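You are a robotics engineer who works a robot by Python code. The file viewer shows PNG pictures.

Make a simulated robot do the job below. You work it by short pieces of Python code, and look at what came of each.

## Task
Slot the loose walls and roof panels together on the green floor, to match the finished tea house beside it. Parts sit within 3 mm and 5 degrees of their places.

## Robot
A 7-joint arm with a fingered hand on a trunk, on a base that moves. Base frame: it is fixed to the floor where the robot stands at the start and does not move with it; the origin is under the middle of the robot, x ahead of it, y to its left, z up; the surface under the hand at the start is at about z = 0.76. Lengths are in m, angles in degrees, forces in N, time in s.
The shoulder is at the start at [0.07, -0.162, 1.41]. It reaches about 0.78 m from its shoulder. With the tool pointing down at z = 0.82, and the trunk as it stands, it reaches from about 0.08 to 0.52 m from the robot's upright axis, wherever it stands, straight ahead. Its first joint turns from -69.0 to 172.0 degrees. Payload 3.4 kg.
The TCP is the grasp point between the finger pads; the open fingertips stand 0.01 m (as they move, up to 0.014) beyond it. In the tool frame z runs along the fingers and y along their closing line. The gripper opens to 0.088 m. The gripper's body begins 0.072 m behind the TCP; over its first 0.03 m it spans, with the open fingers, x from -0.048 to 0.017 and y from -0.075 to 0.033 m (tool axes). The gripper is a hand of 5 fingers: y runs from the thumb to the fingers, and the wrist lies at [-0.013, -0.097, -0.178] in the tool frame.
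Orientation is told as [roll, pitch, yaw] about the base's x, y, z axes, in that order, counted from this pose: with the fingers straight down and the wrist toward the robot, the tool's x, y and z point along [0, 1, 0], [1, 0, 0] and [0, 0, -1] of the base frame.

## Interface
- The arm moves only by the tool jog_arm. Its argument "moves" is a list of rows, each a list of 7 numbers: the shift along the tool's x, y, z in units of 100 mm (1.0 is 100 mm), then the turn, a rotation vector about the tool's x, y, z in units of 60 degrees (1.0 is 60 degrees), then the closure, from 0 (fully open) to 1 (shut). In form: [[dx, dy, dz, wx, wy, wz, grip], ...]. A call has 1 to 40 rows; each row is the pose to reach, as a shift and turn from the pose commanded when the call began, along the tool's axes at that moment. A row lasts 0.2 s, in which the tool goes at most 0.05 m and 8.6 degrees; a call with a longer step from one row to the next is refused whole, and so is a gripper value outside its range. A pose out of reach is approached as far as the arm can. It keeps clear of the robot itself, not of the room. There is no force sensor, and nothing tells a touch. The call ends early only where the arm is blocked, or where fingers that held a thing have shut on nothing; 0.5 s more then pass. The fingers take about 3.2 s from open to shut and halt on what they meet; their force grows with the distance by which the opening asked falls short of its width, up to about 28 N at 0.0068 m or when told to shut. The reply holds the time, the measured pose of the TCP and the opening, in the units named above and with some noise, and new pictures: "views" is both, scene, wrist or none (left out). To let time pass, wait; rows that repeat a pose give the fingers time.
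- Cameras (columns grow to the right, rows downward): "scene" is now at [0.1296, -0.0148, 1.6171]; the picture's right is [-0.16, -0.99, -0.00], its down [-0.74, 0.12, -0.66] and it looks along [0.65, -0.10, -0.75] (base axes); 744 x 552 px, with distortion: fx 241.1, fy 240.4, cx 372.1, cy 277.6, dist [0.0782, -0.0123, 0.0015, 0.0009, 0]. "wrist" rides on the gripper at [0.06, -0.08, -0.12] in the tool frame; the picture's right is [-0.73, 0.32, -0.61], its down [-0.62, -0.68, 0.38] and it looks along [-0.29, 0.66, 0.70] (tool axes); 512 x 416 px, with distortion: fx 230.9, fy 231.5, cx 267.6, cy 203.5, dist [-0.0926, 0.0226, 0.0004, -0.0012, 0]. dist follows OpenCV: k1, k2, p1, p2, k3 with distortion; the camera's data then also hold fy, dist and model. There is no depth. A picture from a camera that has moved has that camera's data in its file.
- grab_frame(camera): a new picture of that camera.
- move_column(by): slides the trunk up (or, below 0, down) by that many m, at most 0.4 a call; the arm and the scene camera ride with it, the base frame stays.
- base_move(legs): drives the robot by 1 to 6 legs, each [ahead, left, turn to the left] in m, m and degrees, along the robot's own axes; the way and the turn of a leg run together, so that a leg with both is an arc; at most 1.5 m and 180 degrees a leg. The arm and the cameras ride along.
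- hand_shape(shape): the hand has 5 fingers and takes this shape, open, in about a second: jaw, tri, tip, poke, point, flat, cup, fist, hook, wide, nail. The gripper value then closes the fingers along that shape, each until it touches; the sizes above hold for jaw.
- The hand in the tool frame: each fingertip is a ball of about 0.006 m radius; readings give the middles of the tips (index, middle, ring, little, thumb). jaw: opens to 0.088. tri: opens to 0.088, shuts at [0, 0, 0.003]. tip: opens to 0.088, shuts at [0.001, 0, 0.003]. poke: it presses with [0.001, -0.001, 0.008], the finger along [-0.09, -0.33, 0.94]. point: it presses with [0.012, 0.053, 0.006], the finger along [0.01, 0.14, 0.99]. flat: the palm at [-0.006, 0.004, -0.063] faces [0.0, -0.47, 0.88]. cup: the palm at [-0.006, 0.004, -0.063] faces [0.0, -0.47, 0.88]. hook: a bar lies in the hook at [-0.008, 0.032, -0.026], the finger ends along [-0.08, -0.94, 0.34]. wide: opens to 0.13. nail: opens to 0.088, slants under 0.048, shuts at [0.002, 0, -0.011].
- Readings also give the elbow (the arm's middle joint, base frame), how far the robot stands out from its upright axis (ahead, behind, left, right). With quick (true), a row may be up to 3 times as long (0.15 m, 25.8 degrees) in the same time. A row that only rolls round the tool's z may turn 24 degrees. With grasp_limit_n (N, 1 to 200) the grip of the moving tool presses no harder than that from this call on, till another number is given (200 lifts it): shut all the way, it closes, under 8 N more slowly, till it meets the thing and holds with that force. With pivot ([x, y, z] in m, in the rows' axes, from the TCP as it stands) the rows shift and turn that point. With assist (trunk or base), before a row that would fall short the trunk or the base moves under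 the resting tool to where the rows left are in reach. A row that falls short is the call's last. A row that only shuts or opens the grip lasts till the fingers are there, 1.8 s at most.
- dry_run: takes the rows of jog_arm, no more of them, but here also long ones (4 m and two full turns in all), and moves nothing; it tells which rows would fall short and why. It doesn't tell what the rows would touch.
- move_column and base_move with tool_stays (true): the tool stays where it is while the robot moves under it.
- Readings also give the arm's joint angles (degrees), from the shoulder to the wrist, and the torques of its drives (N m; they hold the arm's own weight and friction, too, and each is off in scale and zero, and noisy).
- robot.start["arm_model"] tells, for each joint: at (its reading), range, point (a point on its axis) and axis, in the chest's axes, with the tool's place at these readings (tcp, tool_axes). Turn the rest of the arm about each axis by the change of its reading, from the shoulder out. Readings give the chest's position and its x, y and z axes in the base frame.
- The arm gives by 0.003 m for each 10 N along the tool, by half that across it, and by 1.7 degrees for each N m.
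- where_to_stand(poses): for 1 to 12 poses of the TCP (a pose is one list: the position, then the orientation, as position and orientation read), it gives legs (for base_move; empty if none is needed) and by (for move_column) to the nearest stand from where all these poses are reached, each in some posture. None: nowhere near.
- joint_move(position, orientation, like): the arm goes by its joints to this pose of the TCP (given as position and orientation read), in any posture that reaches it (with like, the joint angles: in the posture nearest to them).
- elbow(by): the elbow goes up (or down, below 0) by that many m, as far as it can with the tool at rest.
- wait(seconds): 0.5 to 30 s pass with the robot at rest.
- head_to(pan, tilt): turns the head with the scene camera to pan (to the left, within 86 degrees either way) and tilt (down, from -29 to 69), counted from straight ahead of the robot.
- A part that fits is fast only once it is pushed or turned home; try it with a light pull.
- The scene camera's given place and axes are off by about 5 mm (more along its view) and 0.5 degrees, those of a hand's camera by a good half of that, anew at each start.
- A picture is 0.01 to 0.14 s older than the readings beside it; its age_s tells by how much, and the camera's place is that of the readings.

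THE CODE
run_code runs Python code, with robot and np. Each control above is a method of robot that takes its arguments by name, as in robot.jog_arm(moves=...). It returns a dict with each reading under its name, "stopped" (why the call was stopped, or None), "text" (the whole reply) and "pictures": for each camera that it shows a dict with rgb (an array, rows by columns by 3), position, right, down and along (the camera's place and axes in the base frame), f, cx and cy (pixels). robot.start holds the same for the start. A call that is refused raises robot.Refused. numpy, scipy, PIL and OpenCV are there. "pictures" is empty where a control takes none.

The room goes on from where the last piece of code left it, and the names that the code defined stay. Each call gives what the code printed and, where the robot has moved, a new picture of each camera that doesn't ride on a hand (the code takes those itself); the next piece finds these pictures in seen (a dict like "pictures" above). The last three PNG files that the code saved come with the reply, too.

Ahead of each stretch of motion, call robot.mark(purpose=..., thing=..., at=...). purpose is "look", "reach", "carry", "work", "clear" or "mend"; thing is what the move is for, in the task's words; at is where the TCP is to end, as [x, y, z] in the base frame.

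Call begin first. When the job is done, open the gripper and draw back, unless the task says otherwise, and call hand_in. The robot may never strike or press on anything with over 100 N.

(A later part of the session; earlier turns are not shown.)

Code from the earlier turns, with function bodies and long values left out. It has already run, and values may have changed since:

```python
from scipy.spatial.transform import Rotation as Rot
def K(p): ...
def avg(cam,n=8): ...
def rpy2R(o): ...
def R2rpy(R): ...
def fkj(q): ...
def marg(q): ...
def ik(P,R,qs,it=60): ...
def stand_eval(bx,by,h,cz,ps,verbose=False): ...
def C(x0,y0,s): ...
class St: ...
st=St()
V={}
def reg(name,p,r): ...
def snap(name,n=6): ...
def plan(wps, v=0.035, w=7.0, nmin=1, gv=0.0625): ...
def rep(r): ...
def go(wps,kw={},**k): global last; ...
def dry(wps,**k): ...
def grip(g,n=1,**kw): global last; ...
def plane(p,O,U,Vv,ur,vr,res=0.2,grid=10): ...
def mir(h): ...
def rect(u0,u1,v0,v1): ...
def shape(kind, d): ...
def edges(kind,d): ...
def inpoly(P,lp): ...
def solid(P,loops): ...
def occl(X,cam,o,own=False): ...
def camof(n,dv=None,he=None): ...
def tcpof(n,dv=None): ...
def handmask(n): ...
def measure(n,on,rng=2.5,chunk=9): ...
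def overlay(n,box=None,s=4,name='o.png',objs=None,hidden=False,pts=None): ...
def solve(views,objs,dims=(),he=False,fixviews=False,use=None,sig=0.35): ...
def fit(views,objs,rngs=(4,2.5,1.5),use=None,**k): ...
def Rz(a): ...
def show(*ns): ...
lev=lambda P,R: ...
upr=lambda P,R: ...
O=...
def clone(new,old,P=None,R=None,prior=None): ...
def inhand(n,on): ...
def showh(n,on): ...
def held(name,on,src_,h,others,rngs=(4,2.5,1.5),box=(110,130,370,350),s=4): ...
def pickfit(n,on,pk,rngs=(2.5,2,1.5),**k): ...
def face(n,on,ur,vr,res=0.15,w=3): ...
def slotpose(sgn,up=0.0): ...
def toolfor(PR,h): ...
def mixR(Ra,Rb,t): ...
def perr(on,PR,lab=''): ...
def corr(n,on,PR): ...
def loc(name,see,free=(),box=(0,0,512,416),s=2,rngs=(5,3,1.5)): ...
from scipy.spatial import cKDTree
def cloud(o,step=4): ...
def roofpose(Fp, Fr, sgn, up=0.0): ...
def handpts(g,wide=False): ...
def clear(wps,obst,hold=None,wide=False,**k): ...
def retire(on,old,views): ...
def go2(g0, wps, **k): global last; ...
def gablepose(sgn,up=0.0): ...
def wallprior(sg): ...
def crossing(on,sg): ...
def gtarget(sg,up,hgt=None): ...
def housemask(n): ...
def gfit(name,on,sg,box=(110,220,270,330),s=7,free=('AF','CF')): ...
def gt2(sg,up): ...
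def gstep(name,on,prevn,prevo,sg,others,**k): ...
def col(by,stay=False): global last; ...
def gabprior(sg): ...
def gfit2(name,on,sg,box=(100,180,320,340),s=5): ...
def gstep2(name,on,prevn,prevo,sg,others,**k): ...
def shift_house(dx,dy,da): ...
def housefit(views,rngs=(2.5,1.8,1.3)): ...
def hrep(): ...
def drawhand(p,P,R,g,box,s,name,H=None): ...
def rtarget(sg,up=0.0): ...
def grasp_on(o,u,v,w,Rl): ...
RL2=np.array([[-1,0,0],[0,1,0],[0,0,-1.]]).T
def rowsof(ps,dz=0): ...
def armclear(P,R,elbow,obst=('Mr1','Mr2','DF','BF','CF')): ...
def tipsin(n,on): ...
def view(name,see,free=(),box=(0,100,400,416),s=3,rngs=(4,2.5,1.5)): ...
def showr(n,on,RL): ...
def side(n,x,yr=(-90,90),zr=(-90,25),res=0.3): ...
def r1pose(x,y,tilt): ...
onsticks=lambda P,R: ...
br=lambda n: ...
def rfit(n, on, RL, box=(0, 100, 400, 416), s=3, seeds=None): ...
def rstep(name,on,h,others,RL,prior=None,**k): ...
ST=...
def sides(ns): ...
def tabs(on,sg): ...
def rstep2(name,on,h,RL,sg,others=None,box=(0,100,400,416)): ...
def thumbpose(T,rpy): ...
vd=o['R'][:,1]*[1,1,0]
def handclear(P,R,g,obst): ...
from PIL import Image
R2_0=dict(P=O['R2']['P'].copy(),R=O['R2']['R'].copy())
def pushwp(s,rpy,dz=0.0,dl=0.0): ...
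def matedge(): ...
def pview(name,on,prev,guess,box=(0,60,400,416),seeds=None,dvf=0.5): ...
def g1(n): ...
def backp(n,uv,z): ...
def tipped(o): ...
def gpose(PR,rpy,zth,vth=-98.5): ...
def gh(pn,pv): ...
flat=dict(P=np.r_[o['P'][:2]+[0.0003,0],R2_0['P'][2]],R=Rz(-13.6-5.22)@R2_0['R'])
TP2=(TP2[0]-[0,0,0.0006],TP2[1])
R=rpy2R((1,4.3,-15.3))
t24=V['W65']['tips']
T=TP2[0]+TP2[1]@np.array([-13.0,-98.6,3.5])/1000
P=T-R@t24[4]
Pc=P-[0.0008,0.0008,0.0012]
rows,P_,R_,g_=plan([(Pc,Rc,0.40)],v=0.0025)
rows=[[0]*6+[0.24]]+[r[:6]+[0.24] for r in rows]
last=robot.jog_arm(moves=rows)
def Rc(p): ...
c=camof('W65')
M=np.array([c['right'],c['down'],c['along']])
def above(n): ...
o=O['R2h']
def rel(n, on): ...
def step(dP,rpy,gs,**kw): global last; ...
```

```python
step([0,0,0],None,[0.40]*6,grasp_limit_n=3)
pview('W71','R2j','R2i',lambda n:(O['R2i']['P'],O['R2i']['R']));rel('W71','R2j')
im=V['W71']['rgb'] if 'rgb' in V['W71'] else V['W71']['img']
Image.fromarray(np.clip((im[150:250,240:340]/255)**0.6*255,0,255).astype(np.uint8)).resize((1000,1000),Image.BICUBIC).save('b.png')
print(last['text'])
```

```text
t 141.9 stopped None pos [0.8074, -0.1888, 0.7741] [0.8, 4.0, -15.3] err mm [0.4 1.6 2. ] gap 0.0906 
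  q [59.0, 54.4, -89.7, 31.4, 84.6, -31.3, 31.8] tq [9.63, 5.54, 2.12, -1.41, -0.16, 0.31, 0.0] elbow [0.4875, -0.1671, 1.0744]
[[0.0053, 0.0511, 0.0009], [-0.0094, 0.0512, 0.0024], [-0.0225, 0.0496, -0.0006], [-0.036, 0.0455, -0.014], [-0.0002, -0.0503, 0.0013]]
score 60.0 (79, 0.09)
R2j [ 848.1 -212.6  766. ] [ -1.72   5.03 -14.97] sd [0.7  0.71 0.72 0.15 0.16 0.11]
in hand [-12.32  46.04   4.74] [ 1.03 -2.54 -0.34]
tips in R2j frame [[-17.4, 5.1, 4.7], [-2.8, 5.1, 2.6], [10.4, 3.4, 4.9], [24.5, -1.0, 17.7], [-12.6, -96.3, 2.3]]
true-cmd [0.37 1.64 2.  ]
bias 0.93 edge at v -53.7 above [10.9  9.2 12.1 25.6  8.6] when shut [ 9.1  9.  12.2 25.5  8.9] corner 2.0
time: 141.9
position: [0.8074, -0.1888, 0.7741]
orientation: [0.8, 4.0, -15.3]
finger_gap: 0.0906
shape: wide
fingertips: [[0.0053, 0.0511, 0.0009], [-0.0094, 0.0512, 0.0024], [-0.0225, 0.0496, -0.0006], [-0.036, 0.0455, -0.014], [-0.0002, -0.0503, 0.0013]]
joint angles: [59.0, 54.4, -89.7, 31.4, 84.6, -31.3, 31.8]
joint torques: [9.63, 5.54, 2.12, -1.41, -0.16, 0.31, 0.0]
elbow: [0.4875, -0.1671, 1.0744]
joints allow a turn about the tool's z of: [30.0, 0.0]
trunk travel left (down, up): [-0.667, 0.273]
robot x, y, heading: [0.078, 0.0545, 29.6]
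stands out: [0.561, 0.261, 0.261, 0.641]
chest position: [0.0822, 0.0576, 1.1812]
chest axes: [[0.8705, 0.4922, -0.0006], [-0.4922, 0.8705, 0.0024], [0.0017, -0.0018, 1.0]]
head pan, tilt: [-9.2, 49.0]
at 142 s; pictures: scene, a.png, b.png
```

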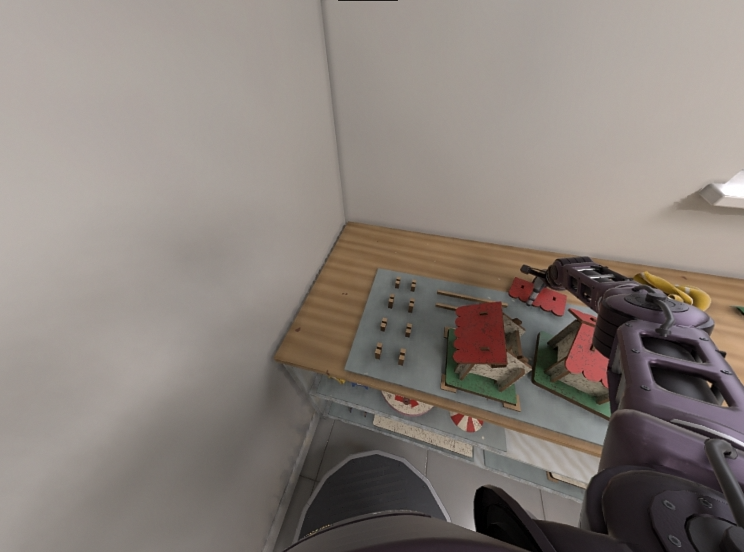

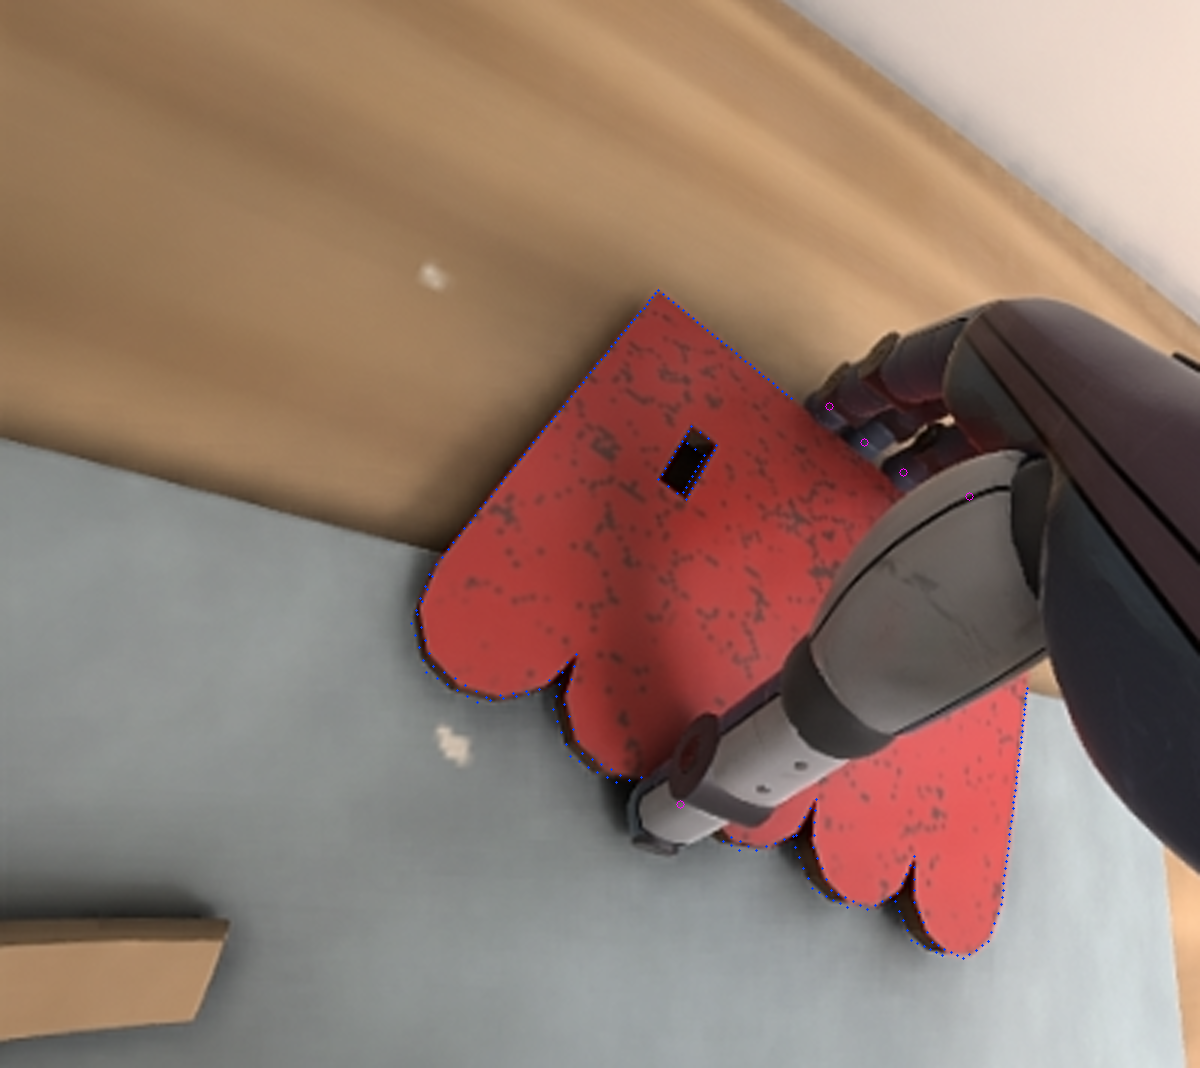

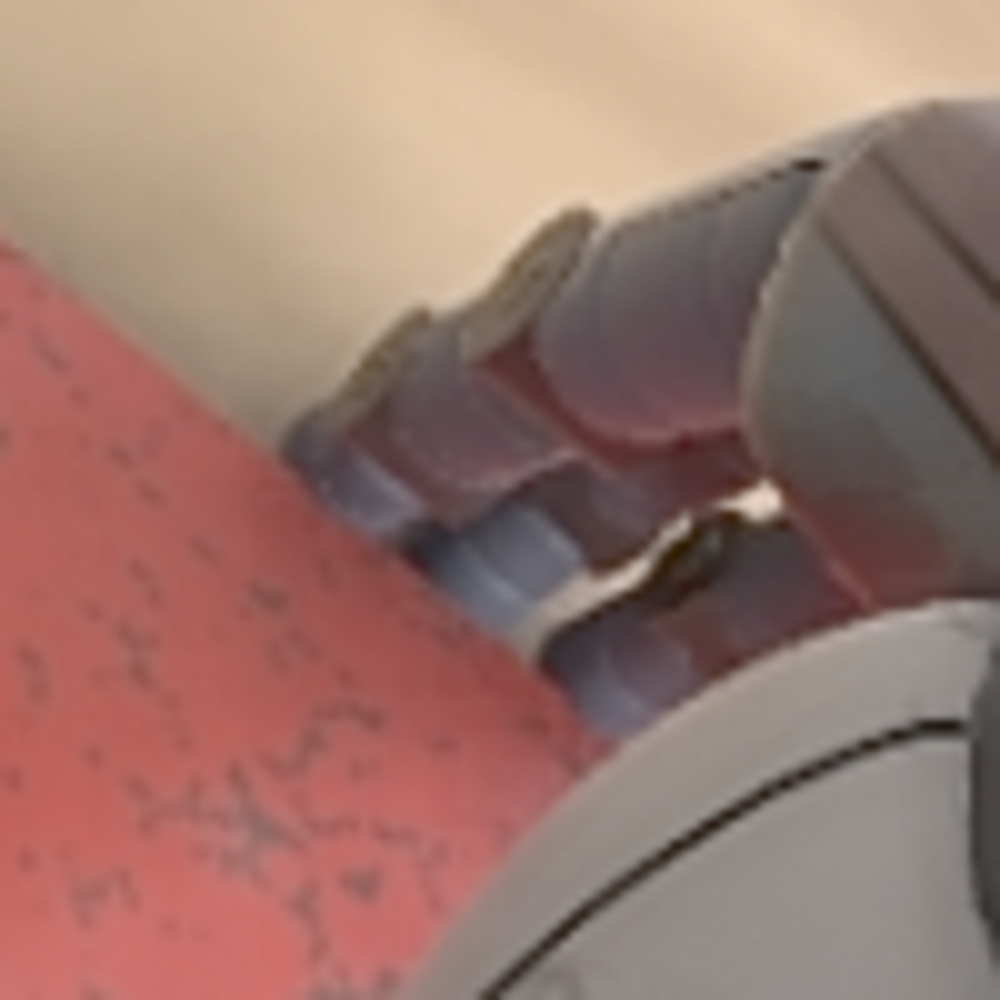

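```python
robot.mark(purpose='carry',thing='second roof panel',at=[0.513,-0.094,0.913])
go([(st.P+[0,0,0.006],st.R,0.40)],v=0.0015)
print(last['fingertips'])
pview('W72','R2k','R2j',gh('R2j','W71'),seeds=[(0,0,0),(0,-3,0),(0,-5,0),(3,-3,0),(-3,-3,0)])
```

```text
t 143.2 stopped None pos [0.8086, -0.1884, 0.779] [0.8, 4.0, -15.3] err mm [1.6 2.  0.9] gap 0.0906 
  q [60.0, 56.0, -90.6, 34.8, 82.3, -31.9, 34.8] tq [10.5, 5.12, 2.87, -1.55, -0.07, 0.39, 0.02] elbow [0.4858, -0.1726, 1.082]
[[0.0053, 0.0511, 0.0009], [-0.0094, 0.0512, 0.0024], [-0.0225, 0.0496, -0.0006], [-0.036, 0.0455, -0.014], [-0.0002, -0.0503, 0.0013]]
score 60.3 (76, 0.1)
R2k [ 849.3 -212.3  770.6] [ -1.71   4.83 -14.86] sd [0.7  0.71 0.72 0.15 0.16 0.11]
in hand [-12.36  46.03   5.07] [ 0.83 -2.54 -0.45]
tips in R2k frame [[-17.4, 5.1, 5.0], [-2.8, 5.2, 2.9], [10.4, 3.4, 5.3], [24.5, -1.0, 18.0], [-12.8, -96.3, 2.9]]
true-cmd [1.57 2.04 0.9 ]
at 143 s; pictures: scene, a.png
```

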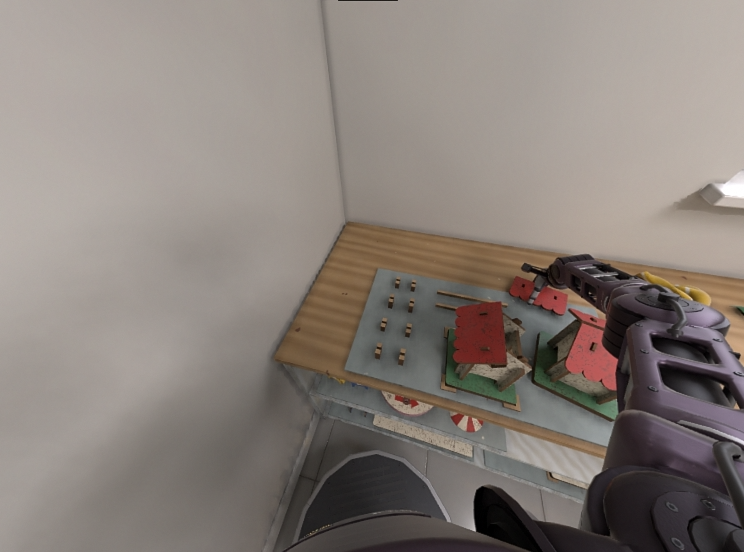

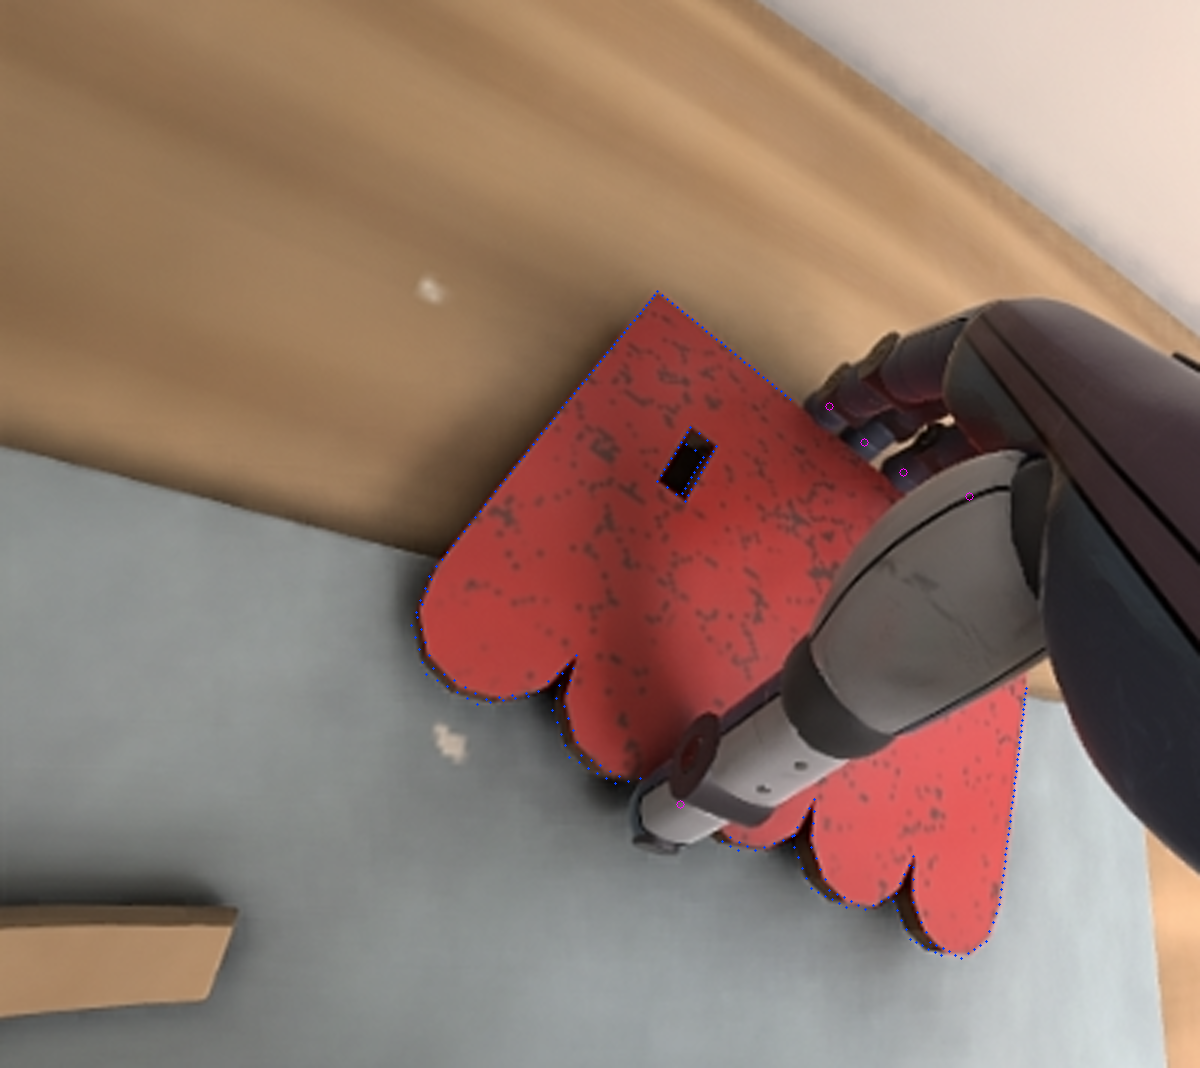

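```python
h2=inhand('W72','R2k')
PT=toolfor(rtarget(1),h2);PH=toolfor(rtarget(1,0.020),h2);print(PT[0],R2rpy(PT[1]),PH[0])
print(handclear(*PT,0.31,['Mr1','Mr2','R1F']),handclear(*PT,0.2,['Mr1','Mr2','R1F']),handclear(*PH,0.31,['Mr1','Mr2','R1F']))
wA=[([0.795,-0.183,0.82],(1,3,-11),0.40)]
wB=[([0.745,-0.15,0.93],(0,-3,18),0.40),([0.66,-0.115,0.985],(0,-13,52),0.40),([0.56,-0.11,0.985],(0,-27,82),0.40),(toolfor(rtarget(1,0.045),h2)[0],PH[1],0.40)]
clear(wA+wB,['Mr1','Mr2','R1F','DF','BF','CF'],hold=('roof',h2),wide=True,v=0.02,w=5)
rows=plan(wA+wB+[(PT[0],PT[1],0.4)],v=0.02,w=5)[0];print(len(rows));r=robot.dry_run(moves=rows);print(r['text'])
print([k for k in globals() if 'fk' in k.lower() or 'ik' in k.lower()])
```

```text
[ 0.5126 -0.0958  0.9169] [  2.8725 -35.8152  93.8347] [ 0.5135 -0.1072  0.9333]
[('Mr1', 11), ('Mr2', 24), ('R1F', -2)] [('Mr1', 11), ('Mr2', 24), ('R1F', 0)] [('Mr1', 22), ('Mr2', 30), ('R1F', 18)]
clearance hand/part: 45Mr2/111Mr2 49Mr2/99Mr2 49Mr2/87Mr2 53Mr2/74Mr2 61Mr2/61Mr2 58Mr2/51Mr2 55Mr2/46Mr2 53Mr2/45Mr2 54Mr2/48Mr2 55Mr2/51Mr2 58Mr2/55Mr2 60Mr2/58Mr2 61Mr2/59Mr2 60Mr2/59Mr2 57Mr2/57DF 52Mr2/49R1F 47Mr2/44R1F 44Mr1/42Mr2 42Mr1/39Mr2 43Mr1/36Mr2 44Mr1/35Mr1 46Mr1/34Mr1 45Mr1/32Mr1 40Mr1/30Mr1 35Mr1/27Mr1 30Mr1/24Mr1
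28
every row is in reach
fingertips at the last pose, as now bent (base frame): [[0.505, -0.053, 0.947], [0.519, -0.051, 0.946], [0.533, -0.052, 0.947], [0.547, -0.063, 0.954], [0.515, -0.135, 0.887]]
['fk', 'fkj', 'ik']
at 143 s; pictures: scene
```

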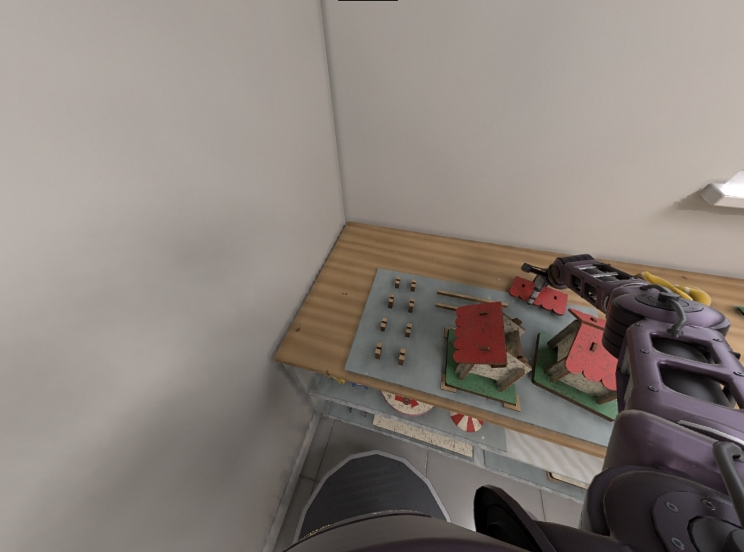

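```python
robot.mark(purpose='carry',thing='second roof panel',at=PT[0].round(4).tolist())
go(wA,v=0.007,w=2)
print(last['fingertips'])
pview('W73','R2l','R2k',gh('R2k','W72'),seeds=[(0,0,0),(0,-3,0)])
```

```text
t 145.0 stopped None pos [0.7955, -0.182, 0.8198] [0.8, 3.0, -11.1] err mm [ 0.5  1.  -0.2] gap 0.0844 
  q [67.6, 66.7, -96.7, 55.3, 72.3, -34.3, 45.9] tq [9.34, 4.45, 3.98, -1.35, -0.15, 0.39, 0.01] elbow [0.4731, -0.2189, 1.1222]
[[0.0053, 0.0511, 0.0009], [-0.0094, 0.0512, 0.0024], [-0.0222, 0.051, -0.0009], [-0.036, 0.0455, -0.014], [-0.0002, -0.0503, 0.0013]]
score 22.1 (47, 0.13)
R2l [ 838.5 -202.   810.9] [ 4.44  3.59 -9.77] sd [0.71 0.72 0.73 0.23 0.21 0.12]
in hand [-11.43  46.42   6.29] [ 0.65  3.57 -1.3 ]
tips in R2l frame [[-16.9, 5.0, 4.4], [-2.2, 4.8, 3.8], [10.4, 4.3, 7.9], [23.2, -1.7, 21.8], [-13.7, -96.5, 3.1]]
true-cmd [ 0.5  1.  -0.2]
at 145 s; pictures: scene, a.png
```

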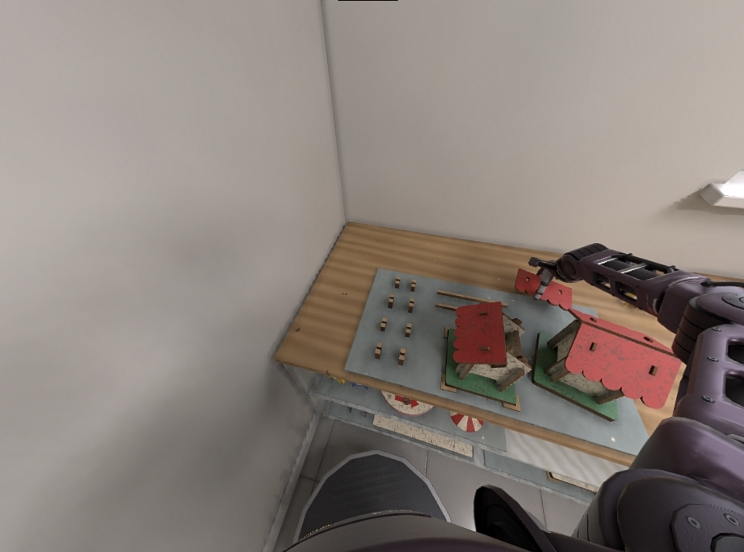

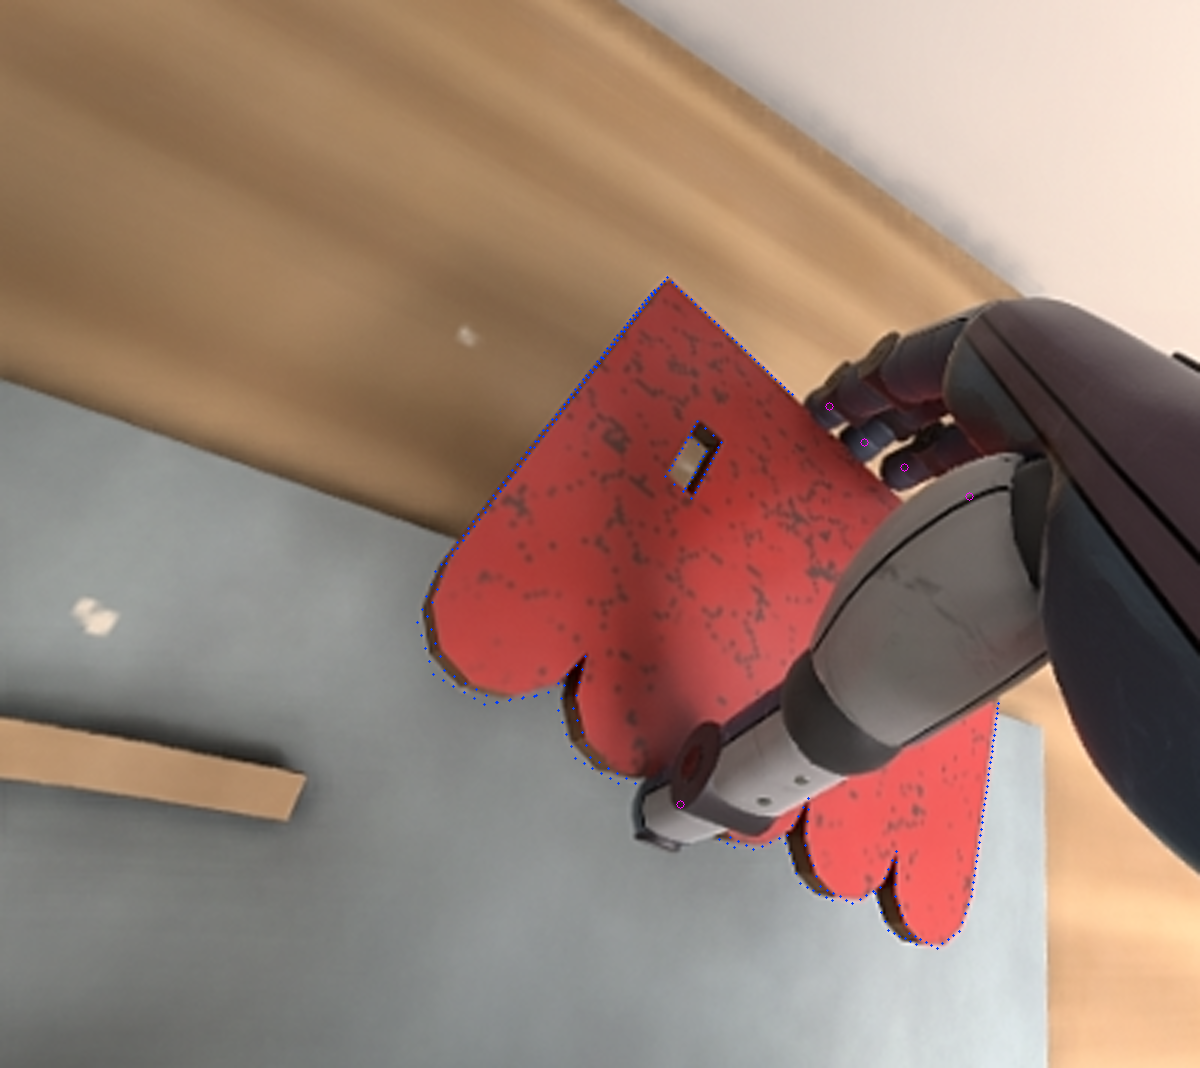

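```python
pview('W74','R2m','R2l',gh('R2l','W73'),seeds=[(0,0,0),(0,-1.5,0),(1,-2,0),(-1,-2,0)])
im=V['W74']['rgb'] if 'rgb' in V['W74'] else V['W74']['img']
Image.fromarray(np.clip((im[150:250,240:340]/255)**0.6*255,0,255).astype(np.uint8)).resize((1000,1000),Image.BICUBIC).save('b.png')
Image.fromarray(np.clip((im[280:380,180:280]/255)**0.6*255,0,255).astype(np.uint8)).resize((1000,1000),Image.BICUBIC).save('c.png')
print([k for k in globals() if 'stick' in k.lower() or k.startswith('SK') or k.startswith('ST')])
```

```text
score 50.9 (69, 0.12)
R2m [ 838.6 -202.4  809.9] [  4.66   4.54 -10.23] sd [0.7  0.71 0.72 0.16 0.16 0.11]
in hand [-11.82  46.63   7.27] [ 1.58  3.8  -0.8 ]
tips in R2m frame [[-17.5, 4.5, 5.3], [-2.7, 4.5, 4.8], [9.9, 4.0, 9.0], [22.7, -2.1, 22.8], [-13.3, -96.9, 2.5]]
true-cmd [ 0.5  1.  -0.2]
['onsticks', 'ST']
at 145 s; pictures: a.png, b.png, c.png
```

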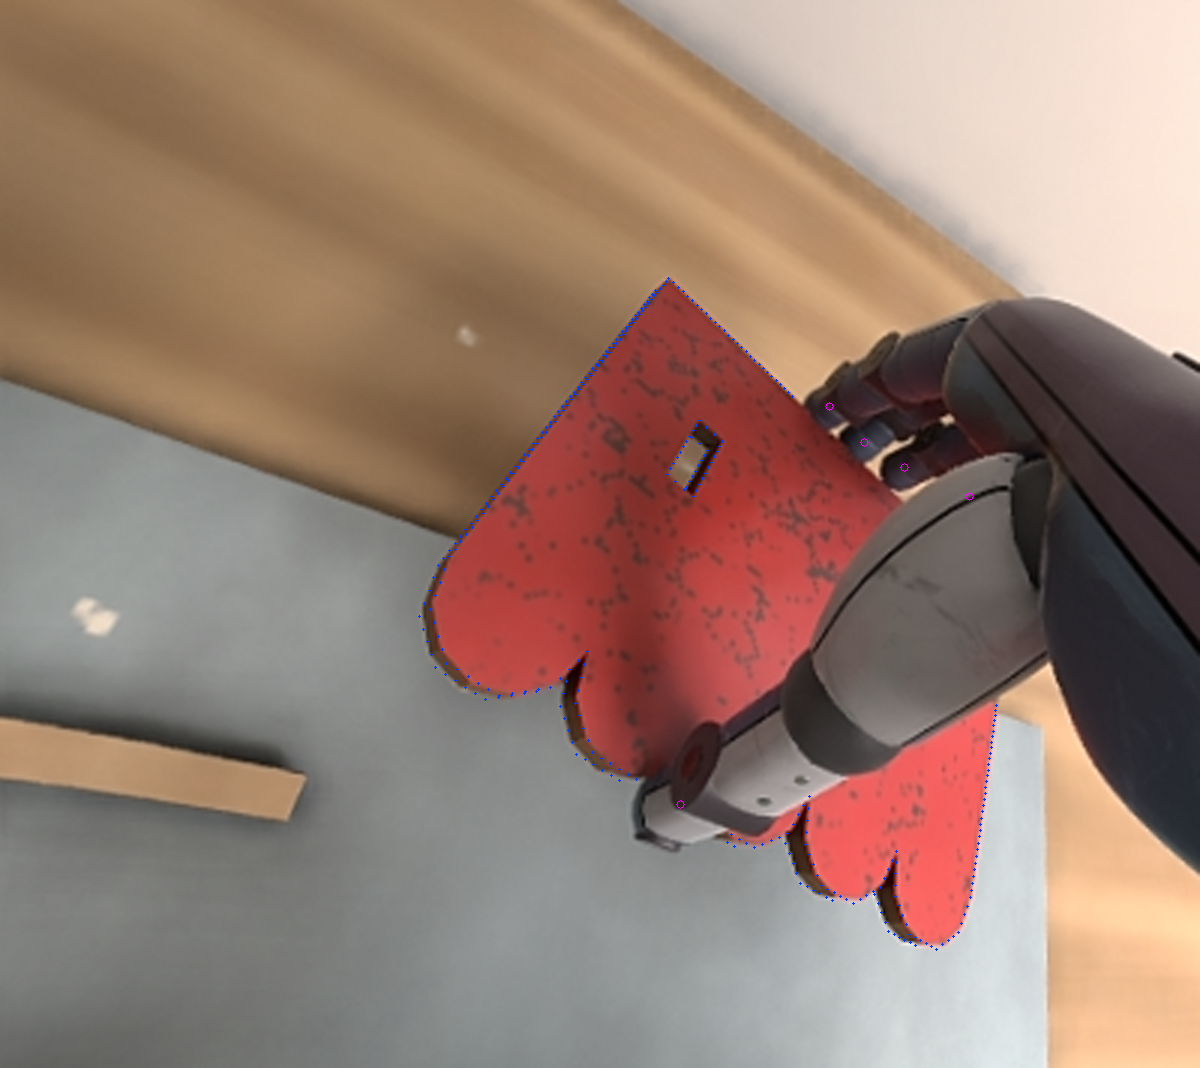

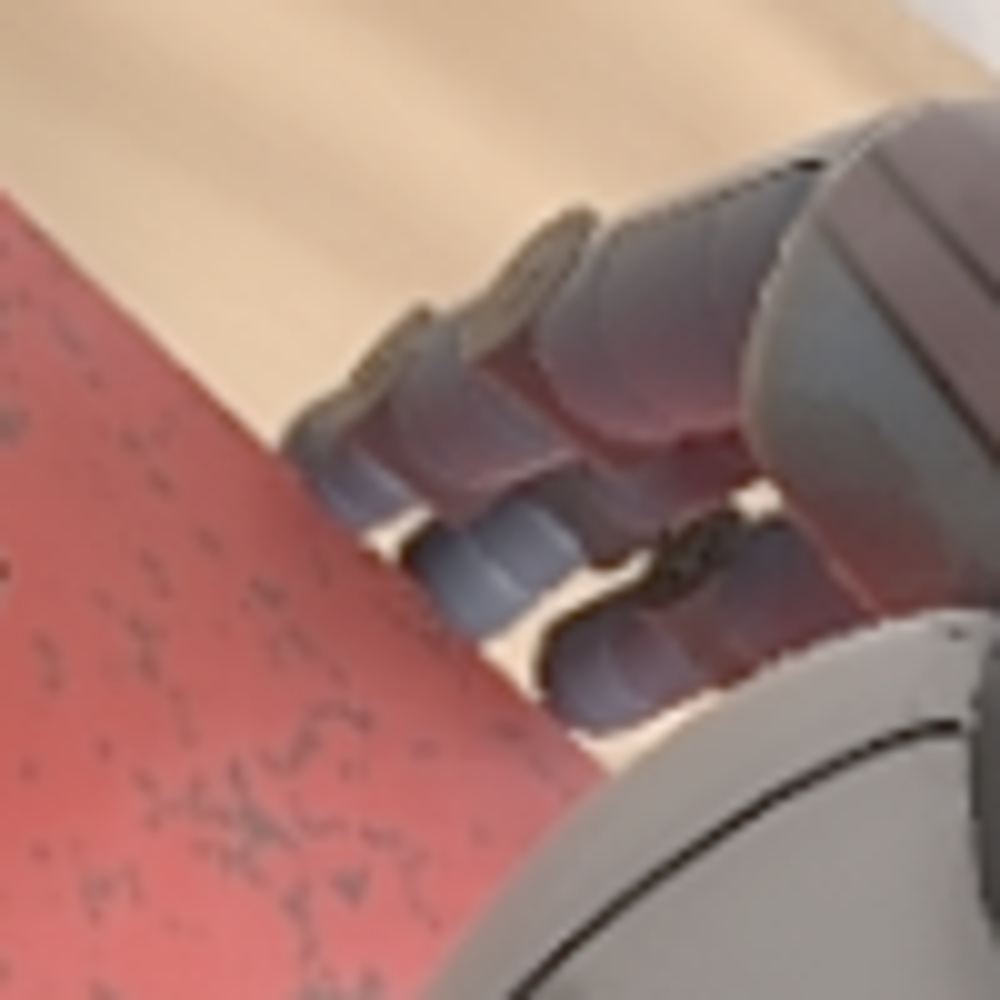

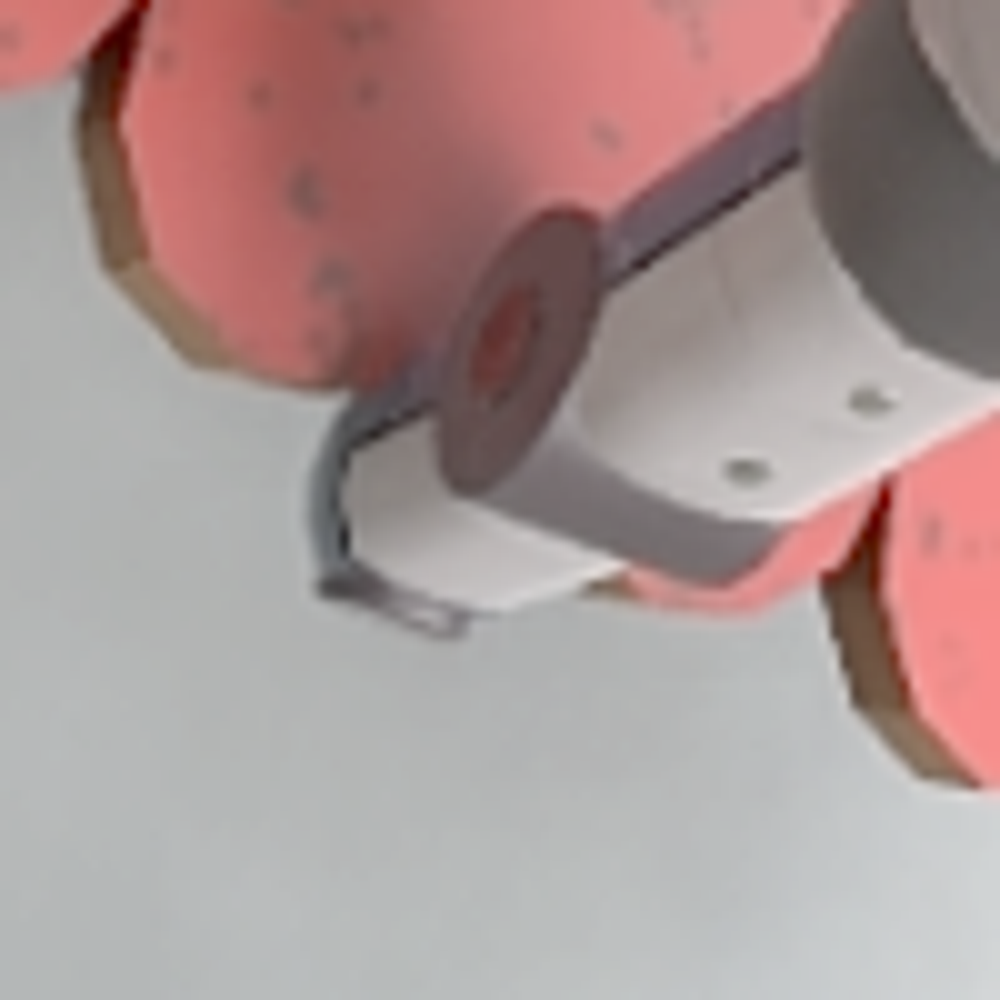

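```python
print(ST)
show('R1','R1k')
c_=C(0,100,3)
zs=O['R1']['P'][2]-0.00303;print('stick top',zs)
for nm,p in [('far top end a',(447,264)),('far top end b',(429,311)),('far top a',(0,38)),('far top b',(0,137)),('near end a',(298,716)),('near end b',(273,808)),('near a',(0,723)),('near b',(0,848))]:
    x=backp('W62',c_(*p),zs);print(nm,x.round(4),((x-R2_0['P'])@R2_0['R']*1000).round(1))
sc=avg('scene',4);k='rgb' if 'rgb' in sc else 'img'
Image.fromarray(np.clip(sc[k][240:420,380:620],0,255).astype(np.uint8)).resize((1440,1080),Image.BICUBIC).save('s.png')
```

```text
[[ 0.6756 -0.1249  0.779 ]
 [ 0.683  -0.1235  0.779 ]
 [ 0.6573  0.0736  0.779 ]
 [ 0.664   0.0755  0.779 ]
 [ 0.7243 -0.1215  0.779 ]
 [ 0.706   0.078   0.779 ]]
R1 [ 685.8 -110.1  781.1] [ -0.     0.   -84.26] sd [0.17 0.14 0.55 0.05 0.05 0.11]
R1k [677.9 -10.4 781.7] [ -0.01  -0.   -91.88] sd [0.13 0.19 0.22 0.05 0.05 0.09]
stick top 0.7781069940176456
far top end a [ 0.7331 -0.1191  0.7781] [-73.9 -46.1   8.4]
far top end b [ 0.7266 -0.1195  0.7781] [-74.1 -52.6   8.4]
far top a [ 0.729  -0.0769  0.7781] [-116.3  -46.3    8.4]
far top b [ 0.7216 -0.081   0.7781] [-112.9  -54.1    8.4]
near end a [ 0.6829 -0.1235  0.7781] [-74.  -96.4   8.4]
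near end b [ 0.6751 -0.1246  0.7781] [ -73.7 -104.4    8.4]
near a [ 0.6812 -0.1024  0.7781] [-95.2 -96.2   8.4]
near b [ 0.6734 -0.1067  0.7781] [ -91.7 -104.4    8.4]
at 145 s; pictures: s.png
```

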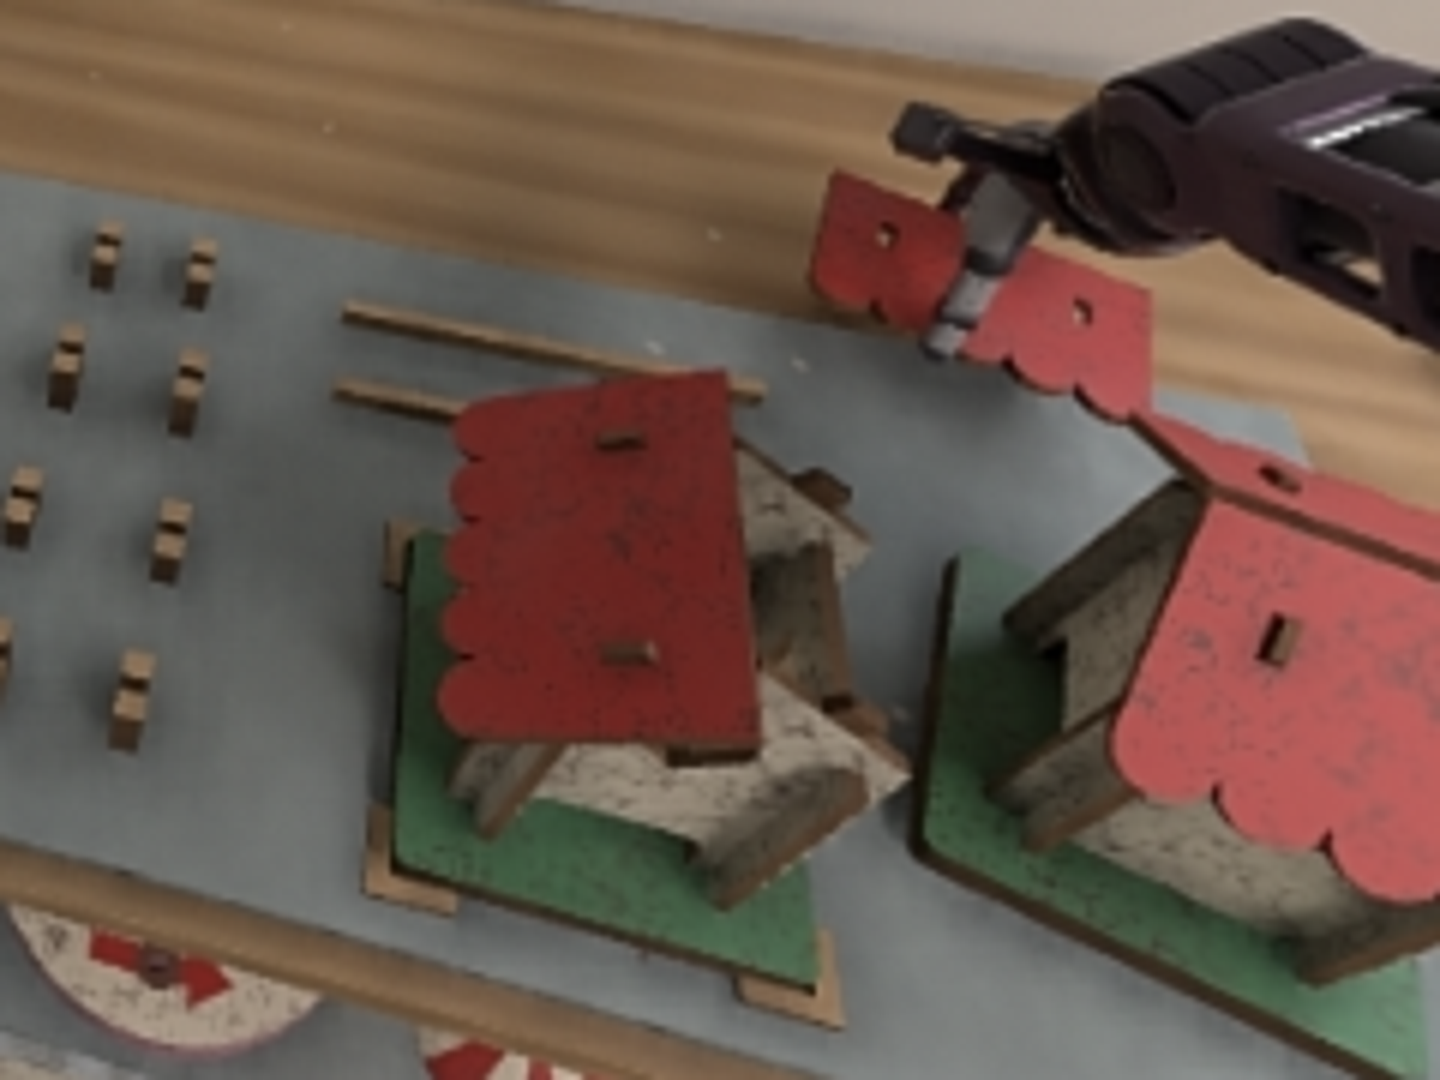

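```python
h2=inhand('W74','R2m')
SC0=np.array([0.704,-0.122,0.7787]);su=np.array([-vd[1],vd[0],0])
TREES={n:cKDTree(cloud(O[n])) for n in ['Mr1','Mr2','MF','R1F','DF','CF','AF']}
def hcl(P,R,g):
    H=handpts(g,True);X=H[:,:3]@R.T+P;return min((round(1000*(t.query(X)[0]-H[:,3]).min()),n) for n,t in TREES.items())
def onst(s,ac,yaw,up=0.0):
    R=Rz(yaw-5.22)@R2_0['R'];R=Rz(yaw)@np.array([[0,1,0],[-1,0,0],[0,0,1.]]);cm=SC0+su*s/1000+vd*ac/1000+[0,0,0.00303+up];return cm+R@np.array([0,0.0474,0]),R
t71=V['W71']['tips'].copy();t71[0,2]=0.002;t71[4,1]=-0.0515
def regrip(PR,skew=-7,roll=5,wm=-0.7,wt=-1.0):
    yaw=np.degrees(np.arctan2(PR[1][1,1],PR[1][0,1]));best=None
    for p in np.arange(-6,6,0.05):
        R=rpy2R((0,0,yaw+skew))@rpy2R((0,0,0)).T@rpy2R((roll,p,0));P=PR[0]+PR[1]@np.array([-13.2,-97.6,wt])/1000-R@t71[4];x=((P+t71@R.T)-PR[0])@PR[1]*1000
        if best is None or abs(x[1,2]-wm)<best[0]: best=(abs(x[1,2]-wm),P,R,x)
    return best[1:]
def stickcl(P,R,tips):
    a_=((P+tips[[0,1,2,4]]@R.T)-SC0)@vd*1000;return round((np.abs(np.abs(a_)-25)-4-7).min(),1)
res=[]
for yaw in range(-30,50,5):
  for s in range(25,180,10):
    for ac in (-5,0,5,10,14):
        PR=onst(s,ac,yaw);A_=toolfor(PR,h2);B_=regrip(PR) if s==25 else None
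        if s==25: globals().setdefault('_B',{})[yaw,ac]=B_
        B_=_B[yaw,ac];Bp=B_[0]+su*(s-25)/1000
        sc_=min(stickcl(*A_,t71),stickcl(Bp,B_[1],t71))
        if sc_<3: continue
        c1,c2=hcl(*A_,0.3),hcl(Bp,B_[1],0.22);res.append((min(c1[0],c2[0]),yaw,s,ac,sc_,c1,c2))
for yaw in range(-30,50,5):
    rr=[r for r in res if r[1]==yaw]
    for sel in ([r for r in rr if r[2]<90],[r for r in rr if r[2]>=90]):
        if sel: print(max(sel),end='   ')
    print()
print(regrip(onst(50,0,30))[2].round(1))
```

```text
(-9, -10, 25, 5, np.float64(4.0), (-9, 'R1F'), (1, 'DF'))   (11, -10, 175, 5, np.float64(4.0), (29, 'R1F'), (11, 'R1F'))   
(-4, -5, 25, 5, np.float64(6.1), (-4, 'R1F'), (3, 'DF'))   (8, -5, 175, 5, np.float64(6.1), (24, 'R1F'), (8, 'R1F'))   
(2, 0, 25, 5, np.float64(7.8), (2, 'R1F'), (7, 'DF'))   (5, 0, 175, 5, np.float64(7.8), (19, 'R1F'), (5, 'R1F'))   
(9, 5, 25, 10, np.float64(4.1), (9, 'DF'), (14, 'DF'))   (7, 5, 175, 10, np.float64(4.1), (18, 'R1F'), (7, 'R1F'))   
(6, 10, 25, 10, np.float64(5.1), (6, 'R1F'), (15, 'R1F'))   (6, 10, 175, 10, np.float64(5.1), (15, 'R1F'), (6, 'R1F'))   
(5, 15, 25, 10, np.float64(5.7), (5, 'R1F'), (14, 'R1F'))   (4, 15, 175, 10, np.float64(5.7), (12, 'R1F'), (4, 'R1F'))   
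(6, 20, 25, 10, np.float64(5.9), (6, 'R1F'), (11, 'Mr2'))   (0, 20, 175, 10, np.float64(5.9), (11, 'R1F'), (0, 'R1F'))   
(6, 25, 25, 10, np.float64(5.7), (9, 'R1F'), (6, 'Mr2'))   (-3, 25, 175, 10, np.float64(5.7), (9, 'R1F'), (-3, 'R1F'))   
(6, 30, 35, 10, np.float64(5.1), (6, 'DF'), (10, 'Mr2'))   (-4, 30, 175, 10, np.float64(5.1), (6, 'R1F'), (-4, 'R1F'))   
(3, 35, 45, 10, np.float64(4.1), (3, 'DF'), (12, 'R1F'))   (-4, 35, 175, 10, np.float64(4.1), (3, 'R1F'), (-4, 'R1F'))   


[[ -6.2   4.9   1. ]
 [  8.3   3.2  -0.7]
 [ 21.3  -0.    1.2]
 [ 35.3  -6.1  13.2]
 [-13.2 -97.6  -1. ]]
at 145 s; pictures: none, as the robot has not moved
```

```python
def prop(s,o_r,yaw=0.0,up=0.0):
    e=R2_0['P']+R2_0['R']@np.array([-74-s,9.6,-3.03])/1000;an=np.arctan2(0.7787-0.76675,0.0556)
    R=Rot.from_rotvec(-R2_0['R'][:,0]*an).as_matrix()@Rz(yaw)@R2_0['R'];return e+R@np.array([0,o_r,3.03])/1000+[0,0,up],R
def regrip2(PR,skew=-7,roll=5,wm=-0.3,wt=-1.0):
    best=None
    for p in np.arange(-6,6,0.05):
        R=PR[1]@Rz(skew)@Rot.from_euler('yx',[roll,-p],degrees=True).as_matrix()@RL2;P=PR[0]+PR[1]@np.array([-13.2,-97.6,wt])/1000-R@t71[4];x=((P+t71@R.T)-PR[0])@PR[1]*1000
        if best is None or abs(x[1,2]-wm)<best[0]: best=(abs(x[1,2]-wm),P,R,x)
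    return best[1:]
for s in (15,25,40):
    PR=prop(s,6);A_=toolfor(PR,h2);B_=regrip2(PR);print(s,A_[0],R2rpy(A_[1]).round(1),hcl(*A_,0.3),'|',B_[0],R2rpy(B_[1]).round(1),hcl(*B_[:2],0.22))
print(B_[2].round(1),((B_[0]+t71@B_[1].T)[:,2]-0.7579)*1000)
PR=prop(22,6);A_=toolfor(prop(22,6,up=0.005),h2);B_=regrip2(PR)
wS=[([0.768,-0.125,0.809],(-2,7,-2),0.40),(A_[0]-[0.0005,0.001,0.001],A_[1],0.40)]
clear(wS,['Mr1','Mr2','R1F','DF'],hold=('roof',h2),wide=True,v=0.013,w=3)
rows=plan(wS,v=0.013,w=3)[0]
STK=np.array([SC0+vd*(0.025+d)+su*t for d in(-0.004,0.004) for t in np.linspace(0,0.2,101)])
for r in rows:
    P=st.P+st.R@np.array(r[:3])/10;R=st.R@Rot.from_rotvec(np.radians(np.array(r[3:6])*60)).as_matrix();x=(STK-(P+R@h2[0]))@(R@h2[1])*1000;m=(abs(x[:,0])<73)&(x[:,1]<3)&(x[:,1]>-101)
    print(P.round(3),'panel over stick',(-x[m,2].max()-3).round(1) if m.any() else None,'thumb',round(1000*np.linalg.norm(STK-(P+R@t71[4]),axis=1).min()-8.5,1))
dry(wS+[(B_[0],B_[1],0.3)],v=0.013,w=3)
```

```text
15 [ 0.7481 -0.0896  0.7833] [-4.  10.5  4.5] (67, 'R1F') | [ 0.748  -0.0955  0.7798] [ 3.5 10.6 -1.9] (60, 'Mr2')
25 [ 0.7472 -0.0797  0.7833] [-4.  10.5  4.5] (63, 'R1F') | [ 0.7471 -0.0856  0.7798] [ 3.5 10.6 -1.9] (69, 'Mr2')
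40 [ 0.7459 -0.0647  0.7833] [-4.  10.5  4.5] (56, 'R1F') | [ 0.7458 -0.0706  0.7798] [ 3.5 10.6 -1.9] (62, 'R1F')
[[ -6.2   4.9   1.4]
 [  8.3   3.2  -0.3]
 [ 21.3  -0.    1.5]
 [ 35.3  -6.2  13.6]
 [-13.2 -97.6  -1. ]] [10.8377  9.5472 12.0006 25.0933 30.0336]
clearance hand/part: 48Mr2/88Mr2 47Mr2/86Mr2 48Mr2/83Mr2 50Mr2/83Mr2 55Mr2/83Mr2 61Mr2/87Mr2 67Mr2/92Mr2 72R1F/98Mr2 65R1F/104Mr2
[ 0.791 -0.174  0.819] panel over stick None thumb 54.7
[ 0.786 -0.163  0.818] panel over stick 39.2 thumb 47.1
[ 0.78  -0.15   0.816] panel over stick 35.8 thumb 39.2
[ 0.774 -0.137  0.813] panel over stick 31.6 thumb 32.0
[ 0.768 -0.124  0.809] panel over stick 27.0 thumb 27.8
[ 0.762 -0.112  0.804] panel over stick 21.5 thumb 25.7
[ 0.756 -0.101  0.798] panel over stick 15.2 thumb 23.6
[ 0.751 -0.091  0.792] panel over stick 9.1 thumb 22.3
[ 0.747 -0.084  0.787] panel over stick 3.8 thumb 22.0
13 every row is in reach
fingertips at the last pose, as now bent (base frame): [[0.798, -0.084, 0.771], [0.797, -0.098, 0.769], [0.797, -0.112, 0.771], [0.793, -0.126, 0.784], [0.697, -0.086, 0.789]]
at 145 s; pictures: scene
```

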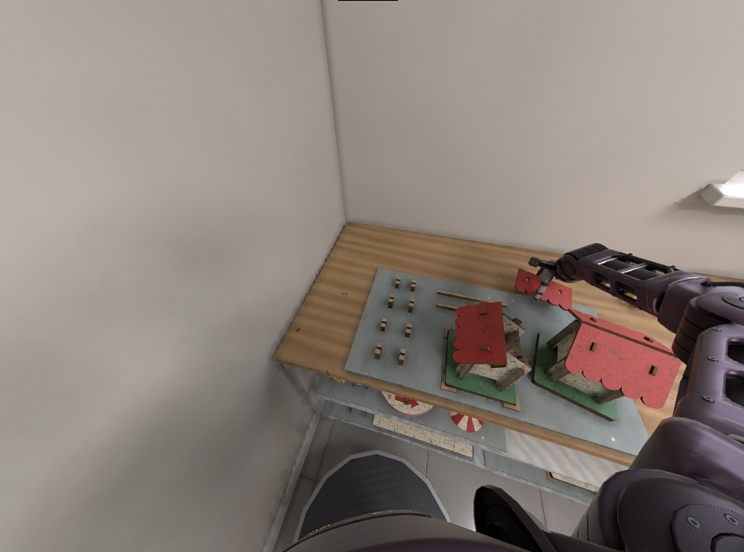

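```python
A_=toolfor(prop(22,6,up=0.002),h2)
wS=[([0.768,-0.125,0.805],(-2,7,-2),0.40),(A_[0]-[0.0005,0.001,0.0005]+[0.001,-0.002,0.004],A_[1],0.40),(A_[0]-[0.0005,0.001,0.0005],A_[1],0.40,0.004)]
robot.mark(purpose='mend',thing='second roof panel',at=A_[0].round(4).tolist())
go(wS,v=0.012,w=2.5)
print(last['fingertips'])
pview('W75','R2n','R2m',gh('R2m','W74'),seeds=[(0,0,0),(0,-1.5,0),(0,-3,0),(2,-2,0),(-2,-2,0)]);perr('R2n',prop(22,6))
```

```text
t 147.8 stopped stopped in row 11: the held thing left the tool; the commanded pose is now the measured one pos [0.7489, -0.0807, 0.7921] [-4.1, 10.1, 4.4] err mm [1.9 2.9 7.3] gap 0.0812 
  q [69.4, 61.9, -100.7, 68.2, 65.3, -40.8, 47.4] tq [8.48, 2.56, 3.24, -0.71, -0.02, 0.22, 0.0] elbow [0.4853, -0.1945, 1.1151]
time: 147.8
position: [0.7489, -0.0807, 0.7921]
orientation: [-4.1, 10.1, 4.4]
finger_gap: 0.0812
shape: wide
fingertips: [[0.0047, 0.0428, 0.0049], [-0.0092, 0.0482, 0.0039], [-0.0228, 0.0405, 0.0004], [-0.0369, 0.0409, -0.013], [-0.0007, -0.0436, 0.003]]
joint angles: [69.4, 61.9, -100.7, 68.2, 65.3, -40.8, 47.4]
joint torques: [8.48, 2.56, 3.24, -0.71, -0.02, 0.22, 0.0]
elbow: [0.4853, -0.1945, 1.1151]
joints allow a turn about the tool's z of: [80.0, -10.0]
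trunk travel left (down, up): [-0.667, 0.273]
robot x, y, heading: [0.078, 0.0545, 29.6]
stands out: [0.576, 0.261, 0.261, 0.512]
chest position: [0.0815, 0.0578, 1.1813]
chest axes: [[0.8705, 0.4922, -0.0002], [-0.4922, 0.8705, 0.002], [0.0012, -0.0016, 1.0]]
head pan, tilt: [-9.2, 49.0]
stopped in row 11: the held thing left the tool; the commanded pose is now the measured one
[[0.0047, 0.0428, 0.0049], [-0.0092, 0.0482, 0.0039], [-0.0228, 0.0405, 0.0004], [-0.0369, 0.0409, -0.013], [-0.0007, -0.0436, 0.003]]
score 11.5 (23, 0.14)
R2n [798.8 -90.9 778. ] [-5.68 11.44  1.99] sd [0.73 0.87 0.83 0.23 0.33 0.27]
in hand [-13.56  50.7    6.26] [ 1.54 -1.13  2.25]
tips in R2n frame [[-17.9, -8.6, 1.5], [-4.2, -2.7, 2.4], [9.7, -10.0, 5.4], [24.1, -9.4, 18.5], [-9.1, -94.8, 0.9]]
true-cmd [1.89 2.94 7.34]
 R2n off target mm (u,v,w) [-0.02  3.69 10.6 ] deg [ 0.52 -5.   -3.2 ]
at 148 s; pictures: scene, a.png
```

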